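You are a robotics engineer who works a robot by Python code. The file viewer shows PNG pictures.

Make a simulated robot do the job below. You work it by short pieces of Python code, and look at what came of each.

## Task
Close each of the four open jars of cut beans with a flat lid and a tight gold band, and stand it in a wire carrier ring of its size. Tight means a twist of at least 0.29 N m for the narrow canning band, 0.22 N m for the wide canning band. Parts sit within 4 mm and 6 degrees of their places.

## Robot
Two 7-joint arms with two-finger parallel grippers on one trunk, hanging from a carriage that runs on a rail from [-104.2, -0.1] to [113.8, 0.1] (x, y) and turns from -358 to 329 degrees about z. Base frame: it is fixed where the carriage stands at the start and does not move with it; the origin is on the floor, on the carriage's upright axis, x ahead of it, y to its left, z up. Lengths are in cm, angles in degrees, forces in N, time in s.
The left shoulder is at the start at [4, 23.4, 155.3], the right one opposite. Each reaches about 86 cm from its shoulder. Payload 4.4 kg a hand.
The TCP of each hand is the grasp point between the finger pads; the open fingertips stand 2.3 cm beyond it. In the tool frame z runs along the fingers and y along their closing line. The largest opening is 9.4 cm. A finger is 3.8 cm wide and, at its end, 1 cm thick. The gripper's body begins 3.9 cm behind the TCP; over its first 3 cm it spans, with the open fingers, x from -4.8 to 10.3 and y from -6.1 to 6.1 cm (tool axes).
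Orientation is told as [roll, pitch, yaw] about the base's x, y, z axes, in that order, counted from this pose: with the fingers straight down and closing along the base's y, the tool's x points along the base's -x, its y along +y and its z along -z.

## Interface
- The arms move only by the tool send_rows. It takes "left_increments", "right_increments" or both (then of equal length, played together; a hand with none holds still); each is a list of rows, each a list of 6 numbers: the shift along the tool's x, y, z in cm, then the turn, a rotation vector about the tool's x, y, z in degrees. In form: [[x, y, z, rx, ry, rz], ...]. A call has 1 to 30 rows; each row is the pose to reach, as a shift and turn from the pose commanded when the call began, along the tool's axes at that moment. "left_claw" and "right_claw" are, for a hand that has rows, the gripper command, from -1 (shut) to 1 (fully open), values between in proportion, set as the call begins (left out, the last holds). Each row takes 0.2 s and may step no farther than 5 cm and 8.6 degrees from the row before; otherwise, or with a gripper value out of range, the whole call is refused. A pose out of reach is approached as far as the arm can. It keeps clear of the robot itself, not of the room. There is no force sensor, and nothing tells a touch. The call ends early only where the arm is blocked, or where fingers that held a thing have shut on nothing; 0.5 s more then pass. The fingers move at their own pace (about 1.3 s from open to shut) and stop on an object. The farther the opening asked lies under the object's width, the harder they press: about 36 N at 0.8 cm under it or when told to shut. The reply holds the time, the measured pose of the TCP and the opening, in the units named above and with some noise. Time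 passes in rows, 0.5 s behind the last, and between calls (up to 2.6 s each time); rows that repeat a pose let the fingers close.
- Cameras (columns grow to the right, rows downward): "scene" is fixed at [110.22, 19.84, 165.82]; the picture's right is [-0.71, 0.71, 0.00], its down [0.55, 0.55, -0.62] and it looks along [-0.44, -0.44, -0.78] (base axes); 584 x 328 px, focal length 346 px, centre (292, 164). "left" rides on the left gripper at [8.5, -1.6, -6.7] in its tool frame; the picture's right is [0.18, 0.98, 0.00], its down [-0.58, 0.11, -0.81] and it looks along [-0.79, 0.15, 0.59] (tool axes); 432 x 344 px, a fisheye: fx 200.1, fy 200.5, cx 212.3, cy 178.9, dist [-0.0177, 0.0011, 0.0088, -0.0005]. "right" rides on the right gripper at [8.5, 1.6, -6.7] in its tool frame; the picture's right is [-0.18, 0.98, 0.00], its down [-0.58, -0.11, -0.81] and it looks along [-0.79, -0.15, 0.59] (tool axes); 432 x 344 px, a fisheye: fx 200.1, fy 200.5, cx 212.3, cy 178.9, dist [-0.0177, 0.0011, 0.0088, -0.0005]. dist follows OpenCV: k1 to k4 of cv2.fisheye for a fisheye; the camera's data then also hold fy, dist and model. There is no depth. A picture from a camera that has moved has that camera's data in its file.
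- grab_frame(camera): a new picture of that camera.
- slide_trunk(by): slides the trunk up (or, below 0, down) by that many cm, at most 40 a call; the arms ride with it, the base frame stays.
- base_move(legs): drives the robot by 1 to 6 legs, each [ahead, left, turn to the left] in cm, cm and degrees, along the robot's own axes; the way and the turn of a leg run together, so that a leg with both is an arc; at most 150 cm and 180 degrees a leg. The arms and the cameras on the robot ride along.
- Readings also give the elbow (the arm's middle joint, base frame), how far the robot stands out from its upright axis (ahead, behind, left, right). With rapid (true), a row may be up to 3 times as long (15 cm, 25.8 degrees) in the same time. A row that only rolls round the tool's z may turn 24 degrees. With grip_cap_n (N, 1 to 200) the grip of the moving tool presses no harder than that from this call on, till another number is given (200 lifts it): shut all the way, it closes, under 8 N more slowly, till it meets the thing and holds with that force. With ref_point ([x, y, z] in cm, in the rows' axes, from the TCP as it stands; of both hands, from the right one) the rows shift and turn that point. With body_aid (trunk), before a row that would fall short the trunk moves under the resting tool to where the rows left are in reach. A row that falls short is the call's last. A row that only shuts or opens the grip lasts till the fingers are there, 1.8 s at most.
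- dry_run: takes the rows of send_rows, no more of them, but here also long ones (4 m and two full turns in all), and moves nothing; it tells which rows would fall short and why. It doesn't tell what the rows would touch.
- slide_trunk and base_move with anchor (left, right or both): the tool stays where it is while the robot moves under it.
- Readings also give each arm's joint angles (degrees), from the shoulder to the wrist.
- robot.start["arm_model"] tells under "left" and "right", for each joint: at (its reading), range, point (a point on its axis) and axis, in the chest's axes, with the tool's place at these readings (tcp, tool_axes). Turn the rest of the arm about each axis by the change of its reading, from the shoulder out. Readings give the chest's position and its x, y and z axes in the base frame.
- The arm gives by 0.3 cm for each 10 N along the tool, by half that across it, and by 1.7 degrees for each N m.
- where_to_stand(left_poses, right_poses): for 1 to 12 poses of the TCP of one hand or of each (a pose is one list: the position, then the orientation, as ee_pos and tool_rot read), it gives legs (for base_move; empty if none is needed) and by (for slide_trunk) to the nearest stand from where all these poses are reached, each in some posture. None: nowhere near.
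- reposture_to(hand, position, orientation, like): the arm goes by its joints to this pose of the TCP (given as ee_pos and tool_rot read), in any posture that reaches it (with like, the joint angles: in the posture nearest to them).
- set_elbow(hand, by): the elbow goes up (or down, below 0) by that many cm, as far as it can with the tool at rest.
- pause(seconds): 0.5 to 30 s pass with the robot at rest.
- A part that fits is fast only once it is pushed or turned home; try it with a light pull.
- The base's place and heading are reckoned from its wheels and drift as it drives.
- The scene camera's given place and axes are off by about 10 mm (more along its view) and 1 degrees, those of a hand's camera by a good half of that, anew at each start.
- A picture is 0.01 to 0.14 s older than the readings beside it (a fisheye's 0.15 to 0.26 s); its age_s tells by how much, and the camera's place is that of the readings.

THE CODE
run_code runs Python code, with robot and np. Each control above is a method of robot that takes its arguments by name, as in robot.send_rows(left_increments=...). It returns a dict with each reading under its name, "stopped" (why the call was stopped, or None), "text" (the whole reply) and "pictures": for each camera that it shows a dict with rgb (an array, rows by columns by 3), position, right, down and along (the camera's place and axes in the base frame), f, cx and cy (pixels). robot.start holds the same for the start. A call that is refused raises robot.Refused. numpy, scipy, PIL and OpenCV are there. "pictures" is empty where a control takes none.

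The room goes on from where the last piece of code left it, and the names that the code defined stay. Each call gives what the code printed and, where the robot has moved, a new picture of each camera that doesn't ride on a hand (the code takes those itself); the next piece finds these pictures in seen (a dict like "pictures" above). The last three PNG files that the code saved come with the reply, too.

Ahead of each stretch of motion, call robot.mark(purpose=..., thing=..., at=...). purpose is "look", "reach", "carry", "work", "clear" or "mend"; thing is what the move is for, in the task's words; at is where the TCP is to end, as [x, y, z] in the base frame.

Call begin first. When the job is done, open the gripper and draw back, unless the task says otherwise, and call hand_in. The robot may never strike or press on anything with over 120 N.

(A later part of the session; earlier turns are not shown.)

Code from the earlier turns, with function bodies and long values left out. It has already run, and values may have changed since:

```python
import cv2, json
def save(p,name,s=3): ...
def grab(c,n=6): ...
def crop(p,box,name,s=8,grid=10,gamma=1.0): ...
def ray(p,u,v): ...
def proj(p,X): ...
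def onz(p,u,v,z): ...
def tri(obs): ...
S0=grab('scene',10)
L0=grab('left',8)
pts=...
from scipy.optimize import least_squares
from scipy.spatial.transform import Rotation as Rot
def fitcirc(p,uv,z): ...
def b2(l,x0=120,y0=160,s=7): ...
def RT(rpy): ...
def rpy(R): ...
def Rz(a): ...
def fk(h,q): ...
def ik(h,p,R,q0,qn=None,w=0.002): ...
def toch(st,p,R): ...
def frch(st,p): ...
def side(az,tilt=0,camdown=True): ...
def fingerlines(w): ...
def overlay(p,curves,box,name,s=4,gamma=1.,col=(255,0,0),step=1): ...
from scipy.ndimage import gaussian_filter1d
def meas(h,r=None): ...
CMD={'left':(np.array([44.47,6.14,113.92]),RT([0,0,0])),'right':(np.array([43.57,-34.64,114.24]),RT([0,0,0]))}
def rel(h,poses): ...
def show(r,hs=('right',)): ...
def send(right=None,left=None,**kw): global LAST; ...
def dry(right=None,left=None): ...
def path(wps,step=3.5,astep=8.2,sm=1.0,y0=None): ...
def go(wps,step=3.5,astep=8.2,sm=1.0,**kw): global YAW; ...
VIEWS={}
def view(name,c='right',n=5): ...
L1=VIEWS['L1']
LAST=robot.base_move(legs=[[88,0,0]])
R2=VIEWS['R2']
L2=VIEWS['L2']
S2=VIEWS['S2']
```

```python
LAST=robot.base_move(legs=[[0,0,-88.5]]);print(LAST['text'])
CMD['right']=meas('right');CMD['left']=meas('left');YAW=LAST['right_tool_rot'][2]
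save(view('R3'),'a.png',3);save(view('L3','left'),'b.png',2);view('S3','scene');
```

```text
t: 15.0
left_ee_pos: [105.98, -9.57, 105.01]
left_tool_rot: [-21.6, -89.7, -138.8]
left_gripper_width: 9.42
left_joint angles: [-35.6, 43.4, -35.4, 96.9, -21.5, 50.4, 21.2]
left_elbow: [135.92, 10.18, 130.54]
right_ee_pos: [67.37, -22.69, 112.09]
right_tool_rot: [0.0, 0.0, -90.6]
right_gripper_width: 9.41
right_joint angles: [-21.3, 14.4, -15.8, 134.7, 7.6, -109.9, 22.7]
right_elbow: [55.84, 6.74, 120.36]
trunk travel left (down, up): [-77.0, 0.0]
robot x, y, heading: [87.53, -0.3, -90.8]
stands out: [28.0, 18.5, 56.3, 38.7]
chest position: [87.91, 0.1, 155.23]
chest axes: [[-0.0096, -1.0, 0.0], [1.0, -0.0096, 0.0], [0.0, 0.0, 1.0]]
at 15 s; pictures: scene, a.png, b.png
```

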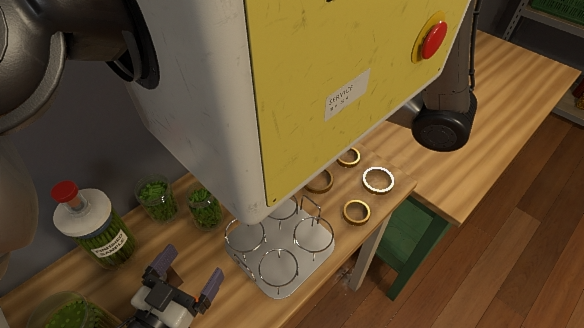

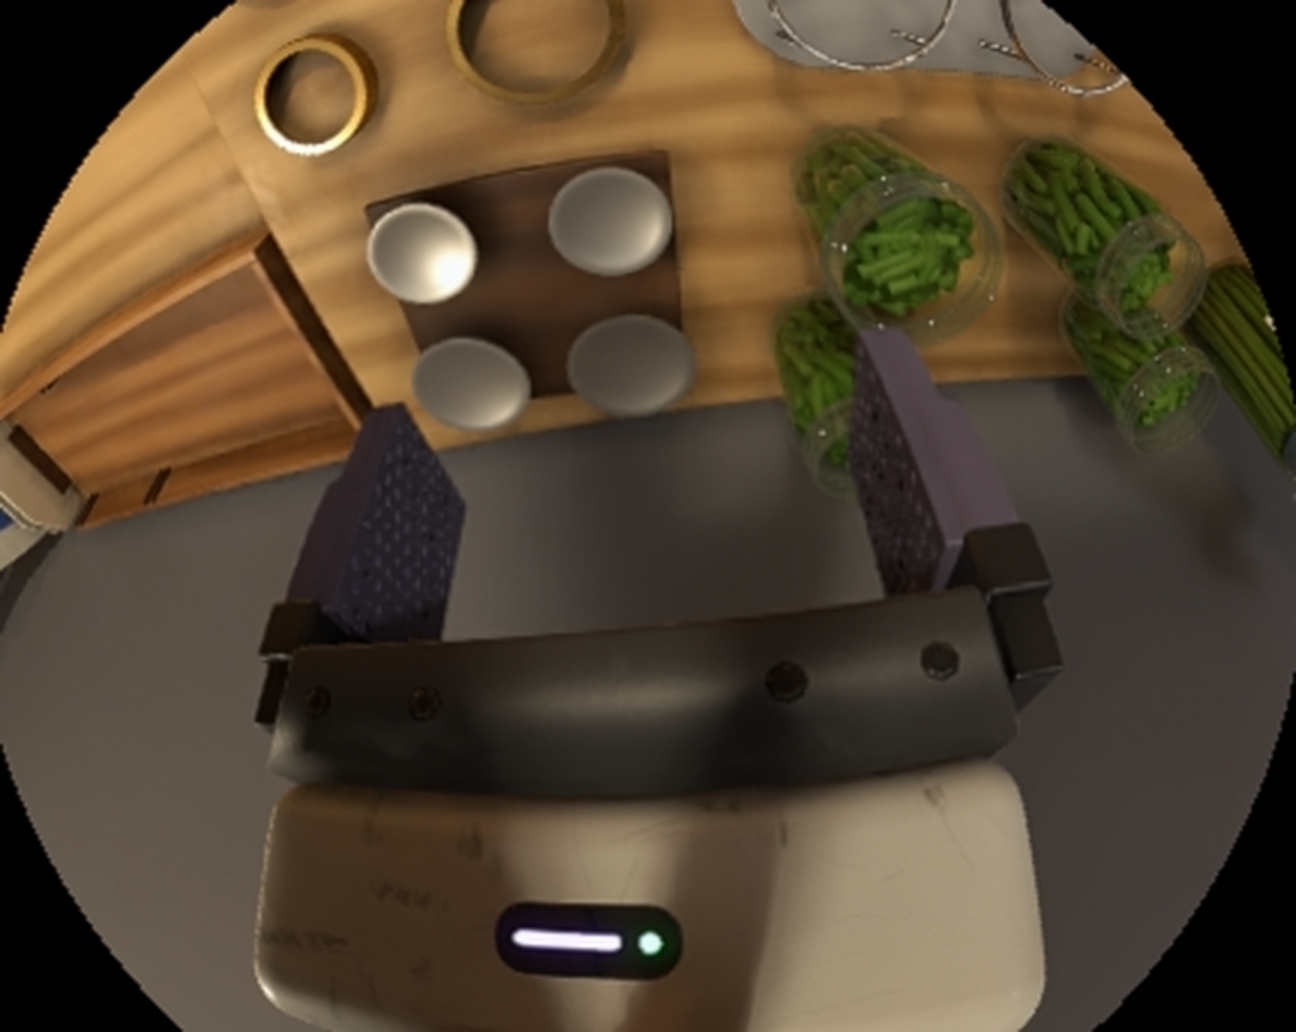

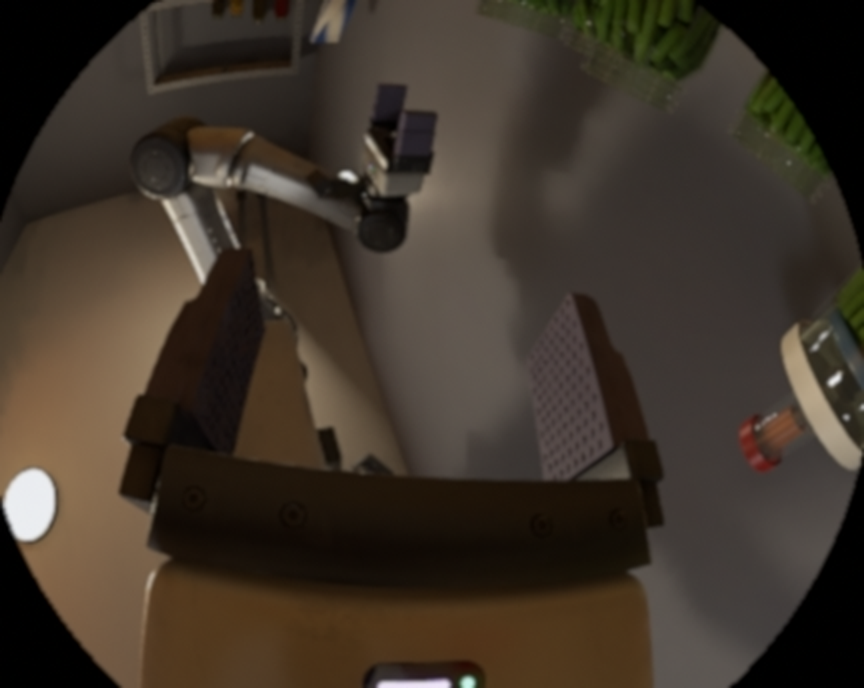

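```python
from scipy.ndimage import map_coordinates
import warnings; warnings.filterwarnings('ignore')
def nomext(c):
    A=[];B=[]
    for v in VIEWS.values():
        if v['cam']==c and not(c=='left' and v is not VIEWS['L0']):
            p,R=v['tool'];A.append(R.T@(v['position']-p));B.append(R.T@np.c_[v['right'],v['down'],v['along']])
    return np.mean(A,0),Rot.from_matrix(B).mean().as_matrix()
NOM={c:nomext(c) for c in('left','right')};print(NOM)
rod=lambda v:cv2.Rodrigues(np.radians(np.array(v,float)))[0]
PAR={'cam_right':np.zeros(6),'cam_left':np.zeros(6),'cam_scene':np.zeros(6),'old':np.zeros(3)}
SIG={'cam_right':[.6]*3+[.6]*3,'cam_left':[.6]*3+[.6]*3,'cam_scene':[1.2]*3+[1.]*3,'old':[.7,.5,.7]}
OLD={'R0','R1','L0','L1'}
def toolpose(name,PAR):
    p,R=VIEWS[name]['tool']
    d=PAR.get('v_'+name)
    if d is not None: p=p+d[:3];R=rod(d[3:])@R
    if name in OLD:
        o=PAR['old'];Q=rod([0,0,o[2]]);c0=np.array([88,0,0.]);p=Q@(p-c0)+c0+[o[0],o[1],0];R=Q@R
    return p,R
def cam(name,PAR_=None,tool=False):
    PAR_=PAR_ or PAR; v=dict(VIEWS[name]);c=v['cam'];e=PAR_['cam_'+c]
    if c=='scene':
        pos=v['position']+e[:3];M=rod(e[3:])@np.c_[v['right'],v['down'],v['along']]
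    else:
        pos=NOM[c][0]+e[:3];M=rod(e[3:])@NOM[c][1]
        if not tool:
            p,R=toolpose(name,PAR_);pos=p+R@pos;M=R@M
    v['position']=pos;v['right'],v['down'],v['along']=M.T;return v
def camrays(v,uv):
    q=dict(v);q['right'],q['down'],q['along']=np.eye(3);return np.array([ray(q,*a)[1] for a in uv])
def circ(c,n=90,a0=0,a1=360):
    t=np.radians(np.linspace(a0,a1,n,endpoint=False));return np.c_[c[0]+c[3]*np.cos(t),c[1]+c[3]*np.sin(t),np.full(n,c[2])]
def edges(v,X,rng=3.,ch=None,sign=0,minq=4):
    uv=proj(v,X);t=np.gradient(uv,axis=0);t/=np.linalg.norm(t,axis=1)[:,None];nrm=np.c_[t[:,1],-t[:,0]]
    if np.mean(np.sum(nrm*(uv-uv.mean(0)),1))<0: nrm=-nrm
    s=np.arange(-rng-1,rng+1.01,.1);img=v['rgb'].astype(float);out=[]
    for a,n_ in zip(uv,nrm):
        if not(4<a[0]<img.shape[1]-5 and 4<a[1]<img.shape[0]-5): continue
        if v.get('model')=='fisheye' and np.hypot(a[0]-v['cx'],a[1]-v['cy'])>208: continue
        pts=a+s[:,None]*n_
        pr=np.c_[[map_coordinates(img[:,:,k],[pts[:,1],pts[:,0]],order=1) for k in range(3)]].T
        if ch is not None: pr=(pr@np.array(ch,float))[:,None]
        g=gaussian_filter1d(pr,5,axis=0,order=1)*10
        m=np.linalg.norm(g,axis=1) if sign==0 else sign*g.sum(1)
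        m=m[10:-10];i=np.argmax(m)
        if 0<i<len(m)-1 and m[i]>minq: out.append(pts[10+i])
    return np.array(out)
OBS={}  # (view,obj)->(uv,rays,sigma px)
def addobs(vn,ob,uv,sig=1.): 
    if len(uv): OBS[(vn,ob)]=(np.array(uv,float),camrays(VIEWS[vn],uv),sig)
def circres(v,c,rays):
    D=rays@np.array([v['right'],v['down'],v['along']]);t=(c[2]-v['position'][2])/D[:,2]
    X=v['position']+D*t[:,None];d=X[:,:2]-c[:2];r=np.linalg.norm(d,axis=1);u=d/r[:,None]
    un=np.sum(u*D[:,:2],1);k=np.abs(D[:,2])/np.hypot(un,D[:,2])
    return (r-c[3])*k/t*v['f']
PTS={} # (view,obj)->(uv,sig)
def resid(P_,keys=None,pk=None,detail=False):
    out={};cs={}
    for (vn,ob),(uv,rays,sig) in OBS.items():
        if keys is not None and (vn,ob) not in keys: continue
        if vn not in cs: cs[vn]=cam(vn,P_)
        out[(vn,ob)]=circres(cs[vn],P_[ob],rays)/(1 if detail else sig)
    for (vn,ob),(uv,sig) in PTS.items():
        if keys is not None and (vn,ob) not in keys: continue
        if ob.startswith('tip'):
            f=P_['finger'];w=VIEWS[vn]['w']/2+f[1];X=[(f[0],-w,f[2]),(-f[0],-w,f[2]),(f[0],w,f[2]),(-f[0],w,f[2])]
            out[(vn,ob)]=(proj(cam(vn,P_,True),np.array(X))-uv).ravel()/(1 if detail else sig)
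        else:
            if vn not in cs: cs[vn]=cam(vn,P_)
            out[(vn,ob)]=(proj(cs[vn],P_[ob])[0]-uv)/(1 if detail else sig)
    return out
PRI={}
def solve(free=None,verbose=True):
    allk=list(OBS)+list(PTS)
    if free is None:
        for vn,_ in allk:
            if VIEWS[vn]['cam']!='scene' and 'v_'+vn not in PAR: PAR['v_'+vn]=np.zeros(6);SIG['v_'+vn]=[.05]*3+[.06]*3
        free=[k for k in PAR if k in SIG or any(o==k for _,o in allk)];keys=None
    else: keys={k for k in allk if k[1] in free}
    ix=np.cumsum([0]+[len(PAR[k]) for k in free])
    def un(x):
        P_=dict(PAR)
        for i,k in enumerate(free): P_[k]=x[ix[i]:ix[i+1]]
        return P_
    def f(x):
        P_=un(x);r=np.concatenate(list(resid(P_,keys).values()))
        r=np.sign(r)*np.sqrt(.5*np.log1p(r**2/.5))
        return np.concatenate([r]+[(P_[k]-PRI.get(k,0))/SIG[k] for k in free if k in SIG])
    r=least_squares(f,np.concatenate([PAR[k] for k in free]),method='lm',max_nfev=40*ix[-1]);PAR.update(un(r.x))
    sd=np.sqrt(np.abs(np.diag(np.linalg.pinv(r.jac.T@r.jac))))
    if verbose:
        for i,k in enumerate(free):
            if not k.startswith('v_'): print(k,PAR[k],'+-',sd[ix[i]:ix[i+1]])
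def rep(): print({k:(len(v),round(float(np.median(np.abs(v))),2),round(float(np.median(v)),2)) for k,v in resid(PAR,detail=True).items()})
PAR.update(lW1=np.array([53.7,-36.9,87.9,4.2]),lW2=np.array([64.7,-37.8,87.9,4.2]),lN1=np.array([54.5,-26.7,88,3.4]),lN2=np.array([65.5,-27.6,88,3.4]))
PAR['finger']=np.array([1.9,0,2.3]);PRI['finger']=PAR['finger'].copy();SIG['finger']=[.05,.03,.05]
PTS[('R0','tip')]=(np.array([(133.6,133.3),(155,167.3),(286.2,109.5),(282.2,153)]),.7)
PTS[('L0','tip')]=(np.array([(125,124.3),(131.5,164),(285,146.5),(263.5,179.5)]),1.)
for k,o in pts.items():
    if k.startswith('mat'):
        PAR[k]=tri(o)[0]
        for p,u,v in o: PTS[([n for n in VIEWS if VIEWS[n] is p][0],k)]=(np.array([u,v]),.7)
PTS[('R3','matc1')]=(np.array([365/3-.5,205/3-.5]),.7);PTS[('R3','matc2')]=(np.array([667/3-.5,151/3-.5]),.7)
lids=['lW1','lW2','lN1','lN2']
for it,rg in enumerate((5,2)):
    for vn in('R0','R1','R3','S0','L0'):
        for ob in lids:
            if vn=='L0' and ob[1]=='W': continue
            addobs(vn,ob,edges(cam(vn),circ(PAR[ob],40),rg if vn!='S0' else min(rg,3),ch=[0,0,1],sign=-1),1.)
    solve(verbose=it==1)
rep()
overlay(cam('R3'),[circ(PAR[k]) for k in lids],(110,40,240,150),'a.png',8);
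```

```text
{'left': (array([ 8.51, -1.43, -6.6 ]), array([[ 0.18, -0.58, -0.79],
       [ 0.98,  0.11,  0.15],
       [-0.  , -0.81,  0.59]])), 'right': (array([ 8.6 ,  1.71, -6.7 ]), array([[-0.18, -0.58, -0.79],
       [ 0.98, -0.11, -0.15],
       [ 0.  , -0.81,  0.59]]))}
cam_right [ 0.    0.04 -0.35  0.25 -0.18  0.2 ] +- [0.08 0.07 0.1  0.26 0.25 0.2 ]
cam_left [ 0.46  0.18  0.57 -0.4  -0.46 -0.47] +- [0.11 0.08 0.11 0.29 0.35 0.26]
cam_scene [-0.54  0.8  -0.15 -0.36  0.1  -0.19] +- [0.74 0.71 0.84 0.45 0.45 0.38]
old [-0.59 -0.34 -0.74] +- [0.27 0.24 0.29]
lW1 [ 52.79 -36.53  88.1    4.16] +- [0.16 0.15 0.23 0.03]
lW2 [ 63.87 -37.6   88.02   4.15] +- [0.14 0.15 0.26 0.03]
lN1 [ 53.76 -26.15  88.15   3.37] +- [0.16 0.13 0.21 0.02]
lN2 [ 64.84 -27.2   88.03   3.37] +- [0.13 0.12 0.25 0.03]
finger [1.85 0.01 2.3 ] +- [0.03 0.03 0.05]
matc1 [ 50.59 -22.58  85.72] +- [0.21 0.17 0.27]
matc2 [ 68.61 -24.25  85.87] +- [0.15 0.18 0.35]
{('R0', 'lW1'): (40, 0.19, 0.08), ('R0', 'lW2'): (40, 0.23, 0.0), ('R0', 'lN1'): (40, 0.18, -0.06), ('R0', 'lN2'): (40, 0.14, 0.03), ('R1', 'lW1'): (40, 0.27, 0.04), ('R1', 'lW2'): (37, 0.19, 0.08), ('R1', 'lN1'): (37, 0.24, 0.01), ('R1', 'lN2'): (33, 0.2, -0.1), ('R3', 'lW1'): (40, 0.75, -0.22), ('R3', 'lW2'): (40, 0.24, 0.03), ('R3', 'lN1'): (40, 0.16, 0.01), ('R3', 'lN2'): (40, 0.11, 0.02), ('S0', 'lW1'): (40, 0.33, 0.05), ('S0', 'lW2'): (40, 0.29, -0.08), ('S0', 'lN1'): (40, 0.19, 0.01), ('S0', 'lN2'): (40, 0.17, -0.0), ('L0', 'lN1'): (40, 0.16, 0.14), ('L0', 'lN2'): (34, 0.21, 0.05), ('R0', 'tip'): (8, 0.15, 0.05), ('L0', 'tip'): (8, 0.5, 0.01), ('S0', 'matc1'): (2, 0.94, 0.94), ('R0', 'matc1'): (2, 0.15, 0.15), ('L0', 'matc1'): (2, 0.5, -0.5), ('S0', 'matc2'): (2, 0.1, 0.07), ('L0', 'matc2'): (2, 0.29, 0.29), ('R3', 'matc1'): (2, 0.09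, 0.09), ('R3', 'matc2'): (2, 0.14, 0.14)}
at 15 s; pictures: a.png
```

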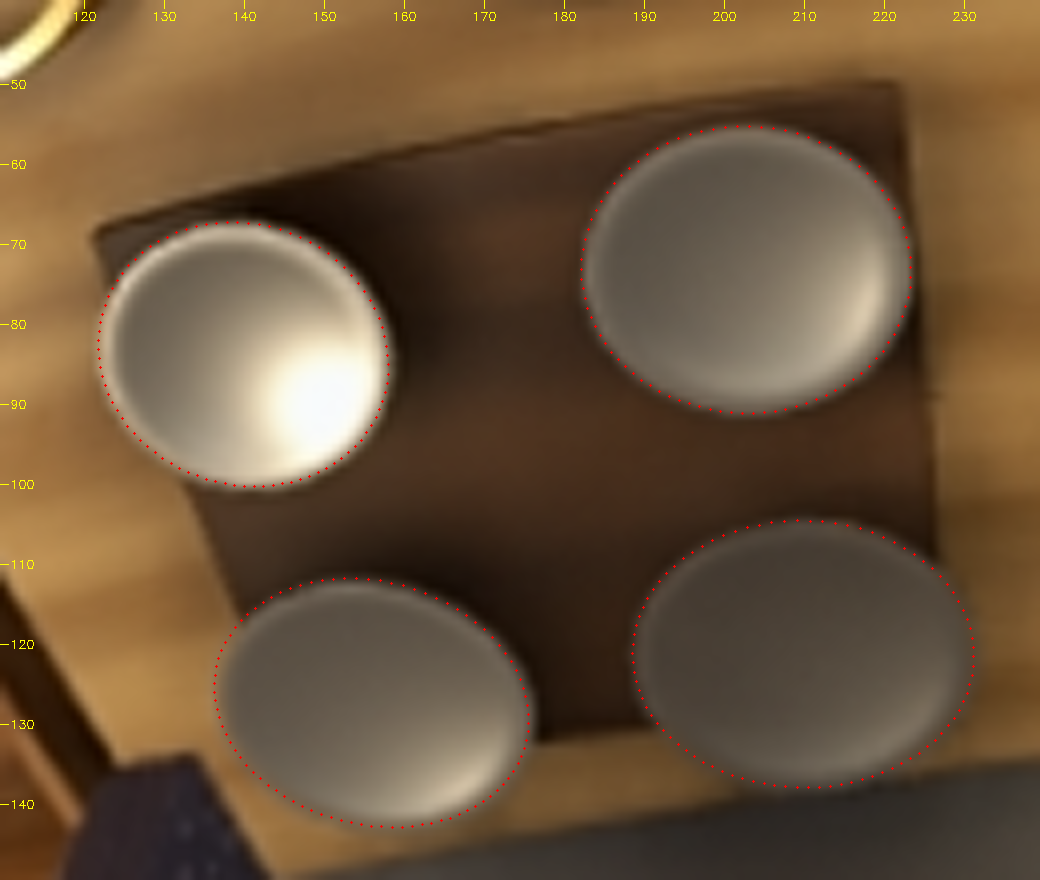

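```python
robot.mark(purpose='reach',thing='narrow flat lid',at=[64.85,-27.2,89.7])
r=go([(64.85,-27.2,97,-90),(64.85,-27.2,93,-90)],right_claw=0.8)
view('R4')
overlay(cam('R4'),[circ(PAR[k]) for k in lids],(0,0,432,344),'a.png',3);
```

```text
right t 16.9 pos [ 64.86 -27.13  93.21] rot [0.0, 0.3, -90.0] w 8.52 | err [0.01 0.07 0.21] [ 0.3  0.  -0. ] | q [-14.7, 13.4, -15.8, 95.9, 8.7, -78.2, 16.6] elb [56.46, 2.86, 119.0] chestz 155.23
at 17 s; pictures: scene, a.png
```

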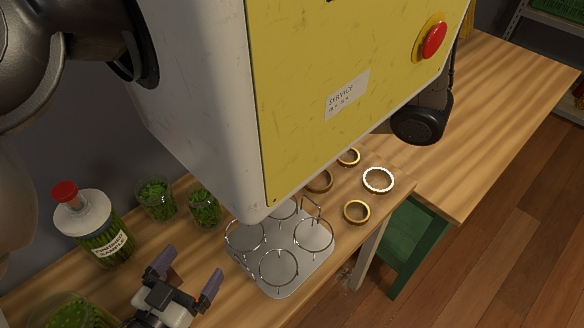

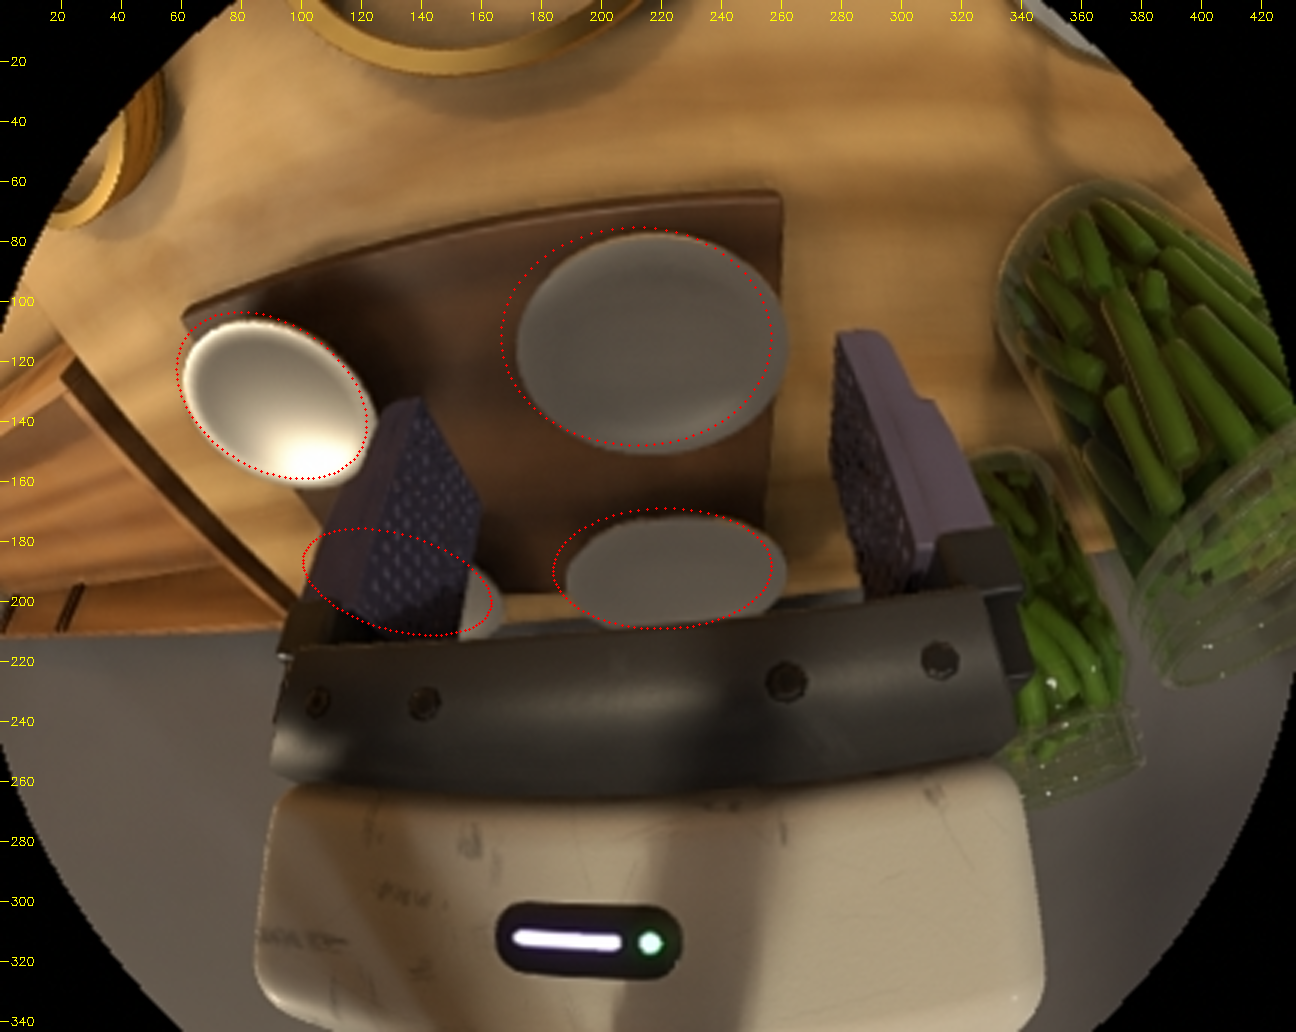

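```python
for n_,v in VIEWS.items():
    if v['cam']!='scene':
        p,R=v['tool'];print(n_,R.T@(v['position']-p),Rot.from_matrix(R.T@np.c_[v['right'],v['down'],v['along']]@NOM[v['cam']][1].T).as_rotvec(degrees=True),v['age_s'])
print(LAST['text'])
v=grab('right',1);print(v['position'],VIEWS['R4']['position'],np.abs(v['rgb'].astype(float)-VIEWS['R4']['rgb']).mean())
PTS[('R4','matc1')]=(np.array([183/3-.5,318/3-.5]),1.);PTS[('R4','matc2')]=(np.array([781/3-.5,199/3-.5]),1.)
for it,rg in enumerate((7,2)):
    for ob in ['lN1','lN2','lW2']:
        addobs('R4',ob,edges(cam('R4'),circ(PAR[ob],40,*((0,360) if ob!='lW2' else (-20,200))),rg,ch=[0,0,1],sign=-1),1.)
    solve(verbose=it==1)
rep()
for k in PAR:
    if k.startswith('v_'): print(k,PAR[k])
overlay(cam('R4'),[circ(PAR[k]) for k in lids],(50,50,290,220),'a.png',6);
```

```text
R0 [ 8.62  1.62 -6.62] [0.09 0.03 0.04] 0.22
L0 [ 8.51 -1.43 -6.6 ] [ 0. -0. -0.] 0.204
R1 [ 8.52  1.89 -6.68] [ 0.15 -0.03 -0.05] 0.208
L1 [ 8.34 -1.65 -6.65] [-0.18  0.05  0.08] 0.212
R2 [ 8.63  1.65 -6.78] [-0.13  0.11 -0.03] 0.227
L2 [ 8.54 -1.54 -6.8 ] [ 0.07  0.05 -0.06] 0.211
R3 [ 8.63  1.67 -6.72] [-0.11 -0.1   0.04] 0.215
L3 [ 8.63 -1.69 -6.59] [ 0.12 -0.11  0.02] 0.232
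R4 [ 8.46  1.5  -6.58] [-0.1  -0.1   0.05] 0.212
t: 16.9
left_ee_pos: [105.99, -9.56, 105.01]
left_tool_rot: [-20.0, -89.7, -140.5]
left_gripper_width: 9.42
left_joint angles: [-35.6, 43.4, -35.4, 96.9, -21.5, 50.4, 21.2]
left_elbow: [135.53, 10.04, 130.37]
right_ee_pos: [64.86, -27.13, 93.21]
right_tool_rot: [0.0, 0.3, -90.0]
right_gripper_width: 8.52
right_joint angles: [-14.7, 13.4, -15.8, 95.9, 8.7, -78.2, 16.6]
right_elbow: [56.46, 2.86, 119.0]
right joints allow a turn about the tool's z of: [80.0, -280.0]
trunk travel left (down, up): [-77.0, 0.0]
robot x, y, heading: [87.53, -0.3, -90.7]
stands out: [32.4, 18.5, 56.3, 38.2]
chest position: [87.91, 0.1, 155.23]
chest axes: [[-0.0089, -1.0, 0.0001], [1.0, -0.0089, 0.0], [0.0, 0.0001, 1.0]]
[ 66.36 -18.7   99.83] [ 66.36 -18.7   99.83] 1.1925513207005456
cam_right [ 0.11 -0.09 -0.29 -0.34 -0.66  0.07] +- [0.08 0.05 0.09 0.15 0.14 0.18]
cam_left [ 0.41  0.19  0.53 -0.37 -0.62 -0.57] +- [0.12 0.07 0.11 0.22 0.34 0.25]
cam_scene [-0.9   0.62 -0.19 -0.37 -0.09  0.04] +- [0.71 0.69 0.82 0.43 0.43 0.36]
old [-0.32 -0.51 -0.44] +- [0.23 0.2  0.26]
lW1 [ 53.27 -36.57  88.37   4.14] +- [0.1  0.13 0.14 0.03]
lW2 [ 64.33 -37.58  88.4    4.15] +- [0.07 0.13 0.14 0.03]
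lN1 [ 54.23 -26.25  88.45   3.33] +- [0.08 0.1  0.13 0.02]
lN2 [ 65.21 -27.21  88.44   3.35] +- [0.06 0.1  0.13 0.02]
finger [1.87 0.01 2.3 ] +- [0.03 0.03 0.05]
matc1 [ 51.12 -22.7   86.1 ] +- [0.14 0.14 0.19]
matc2 [ 68.91 -24.34  86.24] +- [0.09 0.15 0.28]
{('R0', 'lW1'): (40, 0.25, 0.07), ('R0', 'lW2'): (40, 0.33, -0.03), ('R0', 'lN1'): (40, 0.15, 0.12), ('R0', 'lN2'): (40, 0.15, 0.1), ('R1', 'lW1'): (40, 0.37, 0.1), ('R1', 'lW2'): (37, 0.22, 0.09), ('R1', 'lN1'): (37, 0.32, 0.23), ('R1', 'lN2'): (33, 0.18, -0.08), ('R3', 'lW1'): (40, 0.64, -0.17), ('R3', 'lW2'): (40, 0.33, -0.06), ('R3', 'lN1'): (40, 0.17, -0.0), ('R3', 'lN2'): (40, 0.15, -0.11), ('S0', 'lW1'): (40, 0.33, 0.01), ('S0', 'lW2'): (40, 0.23, -0.15), ('S0', 'lN1'): (40, 0.18, 0.09), ('S0', 'lN2'): (40, 0.19, -0.02), ('L0', 'lN1'): (40, 0.14, 0.14), ('L0', 'lN2'): (34, 0.2, 0.11), ('R4', 'lN1'): (37, 0.21, -0.21), ('R4', 'lN2'): (40, 0.18, 0.08), ('R4', 'lW2'): (39, 0.33, 0.14), ('R0', 'tip'): (8, 0.09, -0.02), ('L0', 'tip'): (8, 0.34, -0.09), ('S0', 'matc1'): (2, 0.89, 0.89), ('R0', 'matc1'): (2, 0.36, 0.36), ('L0', 'matc1'): (2, 0.29, -0.29), ('S0', 'matc2'): (2, 0.2, -0.01), ('L0', 'matc2'): (2, 0.25, 0.07), ('R3', 'matc1'): (2, 0.19, 0.04), ('R3', 'matc2'): (2, 0.12, 0.11), ('R4', 'matc1'): (2, 1.78, -1.44), ('R4', 'matc2'): (2, 0.13, 0.06)}
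v_R0 [-0.02  0.01 -0.02 -0.01  0.02  0.  ]
v_R1 [ 0.02 -0.02  0.02 -0.02 -0.02 -0.01]
v_R3 [ 0.07 -0.02  0.02 -0.02 -0.03  0.04]
v_L0 [ 0.    0.01 -0.    0.01 -0.01  0.  ]
v_R4 [-0.06  0.02 -0.02  0.01  0.   -0.03]
at 17 s; pictures: a.png
```

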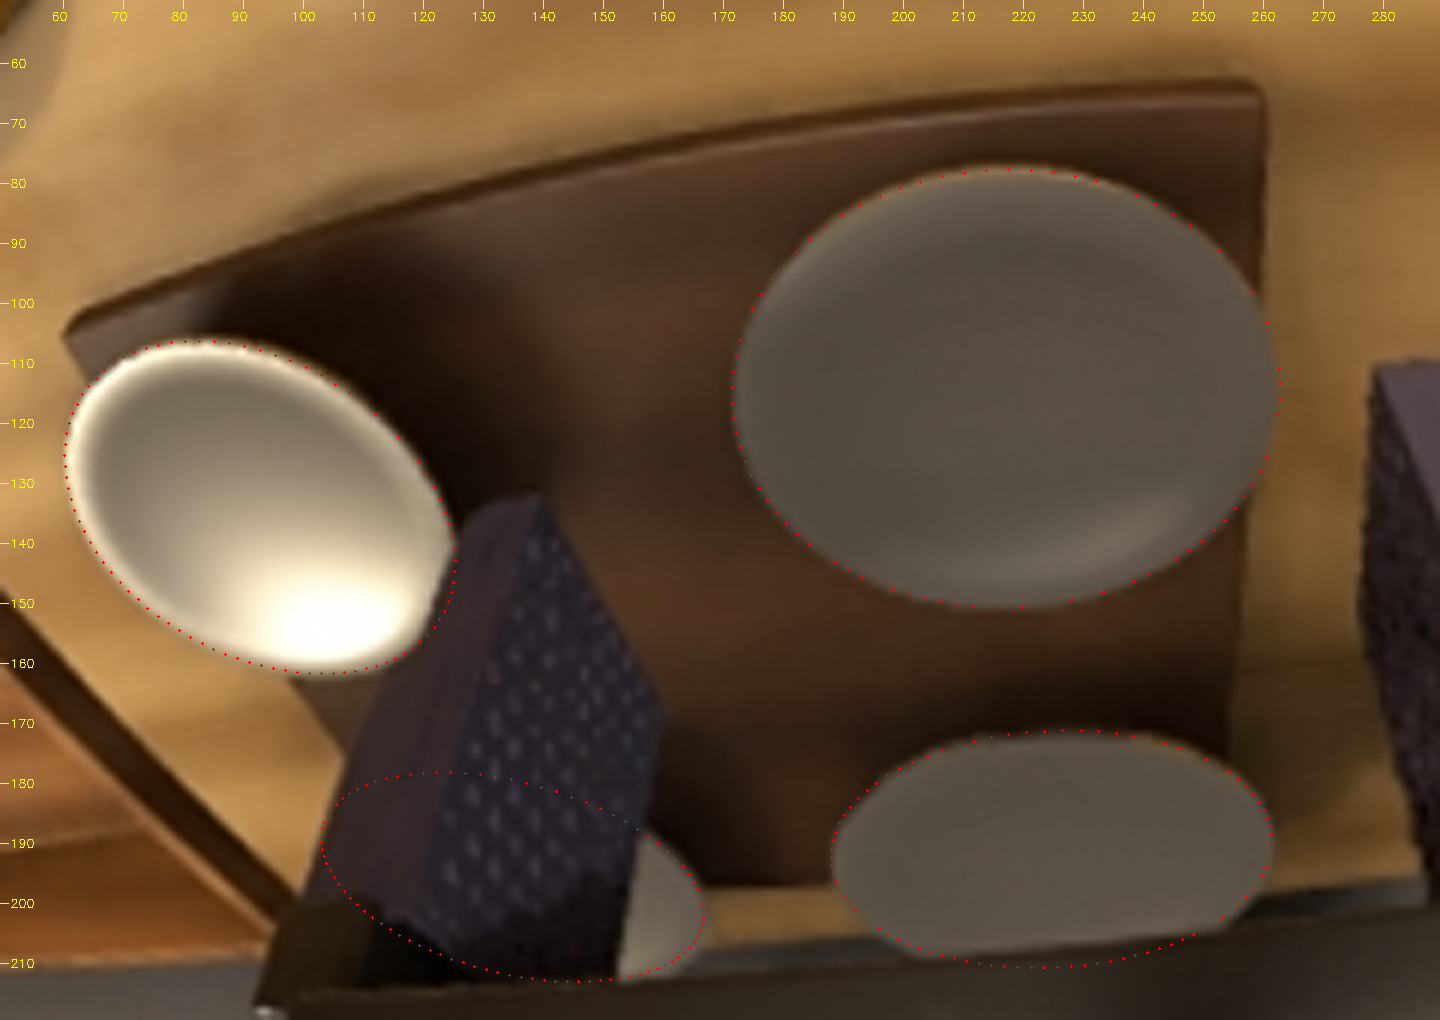

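```python
for sg in(1,-1):
    print(robot.dry_run(right_increments=[[0,0,0,0,0,sg*20.*i] for i in range(1,17)])['text'])
def nomR(s):
    al=-np.array([8.5,1.6*s,-6.7]);al=np.array([-0.7917,-0.1487*s,0.5926]);al/=np.linalg.norm(al);ri=np.cross([0,0,-1.],al);ri/=np.linalg.norm(ri)
    return np.c_[ri,np.cross(al,ri),al]
print(nomR(1))
for c,s in(('right',1),('left',-1)):
    new=np.array([8.53,1.6*s,-6.68]);PAR['cam_'+c][:3]+=NOM[c][0]-new;NOM[c]=(new,nomR(s))
def fuse(v):
    c=v['cam'];Rc=np.c_[v['right'],v['down'],v['along']]@NOM[c][1].T
    v.setdefault('read',v['tool']);p,R=v['read'];Rm=Rot.from_matrix([Rc,R]).mean().as_matrix()
    v['tool']=((v['position']-Rm@NOM[c][0]+p)/2,Rm)
for v in VIEWS.values():
    if v['cam']!='scene': fuse(v)
_view=view
def view(name,c='right',n=5):
    p=_view(name,c,n)
    if c!='scene': fuse(p);PAR['v_'+name]=np.zeros(6);SIG['v_'+name]=[.07]*3+[.07]*3
    return p
for k in SIG:
    if k.startswith('v_'): SIG[k]=[.07]*6
solve()
crop(VIEWS['R3'],(255,35,415,170),'a.png',9,gamma=.7);
crop(VIEWS['L3'],(225,0,432,110),'b.png',7,gamma=.7);
```

```text
right hand would fall short: row 10, 11, 12, 13, 14, 15, 16 (row 10: the arm would meet the robot's body; short by 0.0 cm and 15.0 degrees; another posture of the arm reaches the last pose; with body_aid the robot looks for a place from which the rows are in reach)
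right hand would fall short: row 15, 16 (row 15: joint 3, 7 at its end (1 is at the shoulder); short by 0.1 cm and 13.0 degrees; another posture of the arm reaches the last pose; with body_aid the robot looks for a place from which the rows are in reach)
[[-0.18 -0.58 -0.79]
 [ 0.98 -0.11 -0.15]
 [ 0.   -0.81  0.59]]
cam_right [ 0.15  0.08 -0.32 -0.14 -0.56  0.26] +- [0.08 0.06 0.1  0.17 0.16 0.2 ]
cam_left [ 0.39  0.4   0.59 -0.24 -0.52 -0.4 ] +- [0.12 0.07 0.12 0.24 0.35 0.26]
cam_scene [-0.72  0.62 -0.15 -0.4  -0.09 -0.14] +- [0.71 0.69 0.82 0.43 0.43 0.36]
old [-0.3  -0.41 -0.51] +- [0.25 0.21 0.27]
lW1 [ 53.17 -36.53  88.32   4.14] +- [0.11 0.14 0.15 0.03]
lW2 [ 64.24 -37.61  88.31   4.16] +- [0.08 0.14 0.15 0.03]
lN1 [ 54.16 -26.22  88.38   3.33] +- [0.1  0.11 0.14 0.02]
lN2 [ 65.16 -27.23  88.34   3.35] +- [0.07 0.11 0.15 0.02]
finger [1.87 0.01 2.3 ] +- [0.03 0.03 0.05]
matc1 [ 51.04 -22.65  86.01] +- [0.15 0.15 0.2 ]
matc2 [ 68.88 -24.37  86.14] +- [0.1  0.16 0.29]
at 17 s; pictures: scene, a.png, b.png
```

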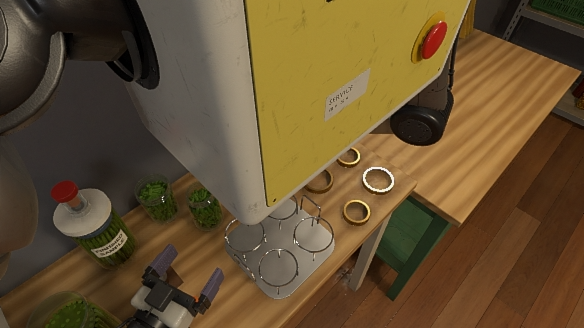

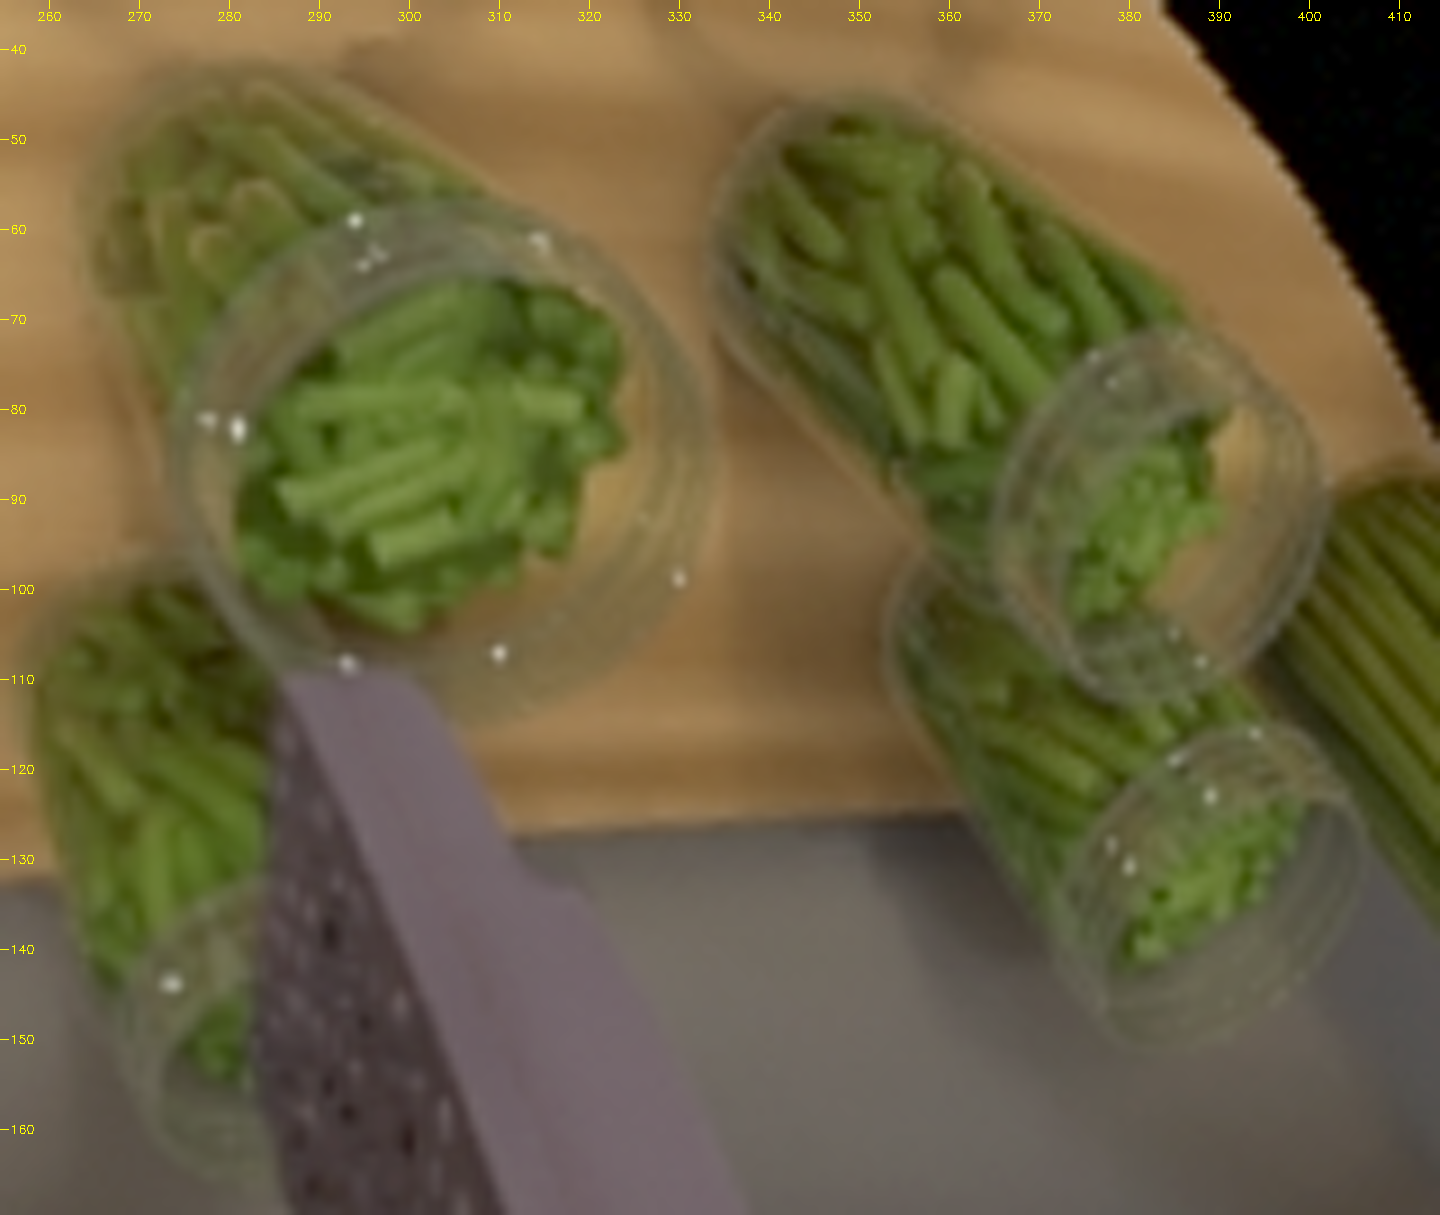

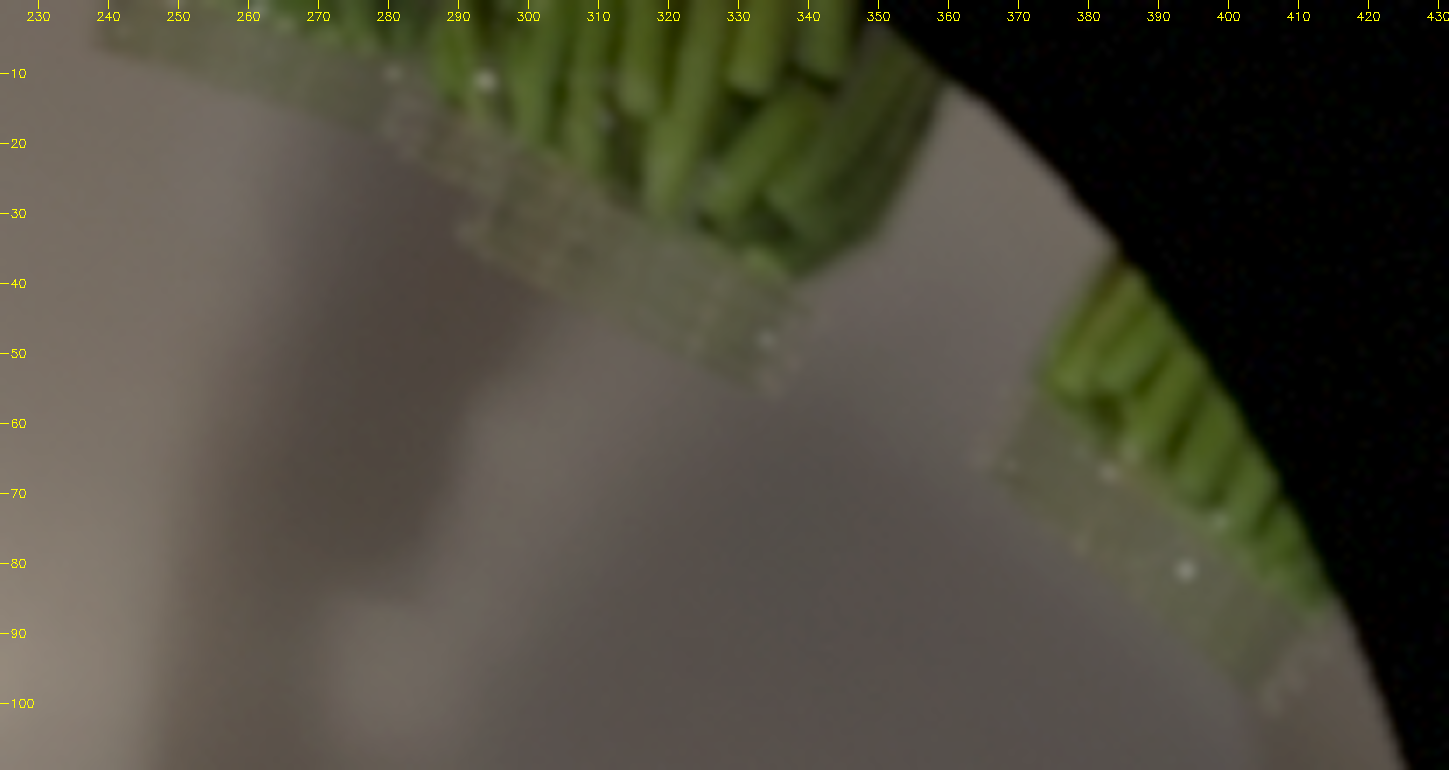

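```python
def atdist(v,u,w,xy,off=0):
    o,d=ray(v,u,w);t=(np.linalg.norm(np.array(xy)-o[:2])+off)/np.linalg.norm(d[:2]);return o+d*t
l3=cam('L3');print(l3['position'])
print('C',[atdist(l3,u,w,(92.8,-27.3)) for u,w in((291,34),(312,45.5),(334.5,56.5),(340,42),(350,33),(359,12))])
print('D',[atdist(l3,u,w,(100,-36.8)) for u,w in((364.5,66.5),(384,83),(405,102))])
print('B',[atdist(l3,u,w,(79.4,-27)) for u,w in((238,7),(255,12))])
addobs('R3','jC',b2([(1290,395),(1320,455),(1332,520),(1318,590),(1285,645),(1235,688),(1175,708),(1115,700)],255,35,9))
addobs('R3','jB',b2([(655,305),(700,375),(720,460),(708,560),(660,640),(585,695),(500,722)],255,35,9))
addobs('R3','jD',b2([(1355,790),(1367,850),(1345,925),(1290,995),(1220,1040),(1160,1050),(1110,1025)],255,35,9))
addobs('S0','jC',b2([(462,235),(565,147),(490,180),(525,155),(620,160),(650,190)]))
addobs('S0','jB',b2([(207,445),(320,348),(240,378),(380,360),(415,392)],200,100))
addobs('S0','jD',b2([(101,215),(240,97),(140,135),(185,107),(310,115)]))
addobs('S0','jA',b2([(85,245),(170,177),(110,197),(225,192),(248,220)],200,100))
addobs('R3','jA',b2([(160,1115),(190,1160),(250,1187)],255,35,9))
PAR.update(jC=np.array([92.8,-27.3,97.8,3.35]),jB=np.array([79.4,-27,97.6,4.15]),jD=np.array([100,-36.8,97.6,4.15]),jA=np.array([77.2,-38.3,97.8,3.35]))
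for k in('jA','jB','jC','jD'): PRI[k]=PAR[k].copy();SIG[k]=[2,2,1,.1]
solve(['jA','jB','jC','jD'])
js=['jA','jB','jC','jD']
overlay(cam('R3'),[circ(PAR[k],60) for k in js],(255,35,415,170),'a.png',9,gamma=.7);
overlay(cam('L3'),[circ(PAR[k],60) for k in js],(225,0,432,110),'b.png',7,gamma=.7);
overlay(cam('R4'),[circ(PAR[k],60) for k in js],(320,130,432,280),'c.png',7,gamma=.7);
```

```text
[111.29  -6.35  96.07]
C [array([ 90.54, -25.06,  98.68]), array([ 92.67, -27.18,  98.89]), array([ 95.13, -29.15,  98.7 ]), array([ 94.97, -29.03,  96.57]), array([ 95.47, -29.38,  94.8 ]), array([ 95.38, -29.32,  91.72])]
D [array([ 96.35, -35.19,  97.8 ]), array([ 99.64, -36.66,  97.98]), array([103.44, -37.86,  97.99])]
B [array([ 77.42, -23.57,  97.91]), array([ 78.88, -26.18,  97.98])]
jA [ 77.46 -38.16  98.38   3.34] +- [0.16 0.35 0.34 0.1 ]
jB [ 79.07 -27.33  97.48   4.13] +- [0.13 0.18 0.24 0.09]
jC [ 92.94 -27.46  98.29   3.31] +- [0.15 0.16 0.21 0.08]
jD [ 99.96 -37.35  97.36   4.14] +- [0.21 0.24 0.21 0.08]
at 17 s; pictures: a.png, b.png, c.png
```

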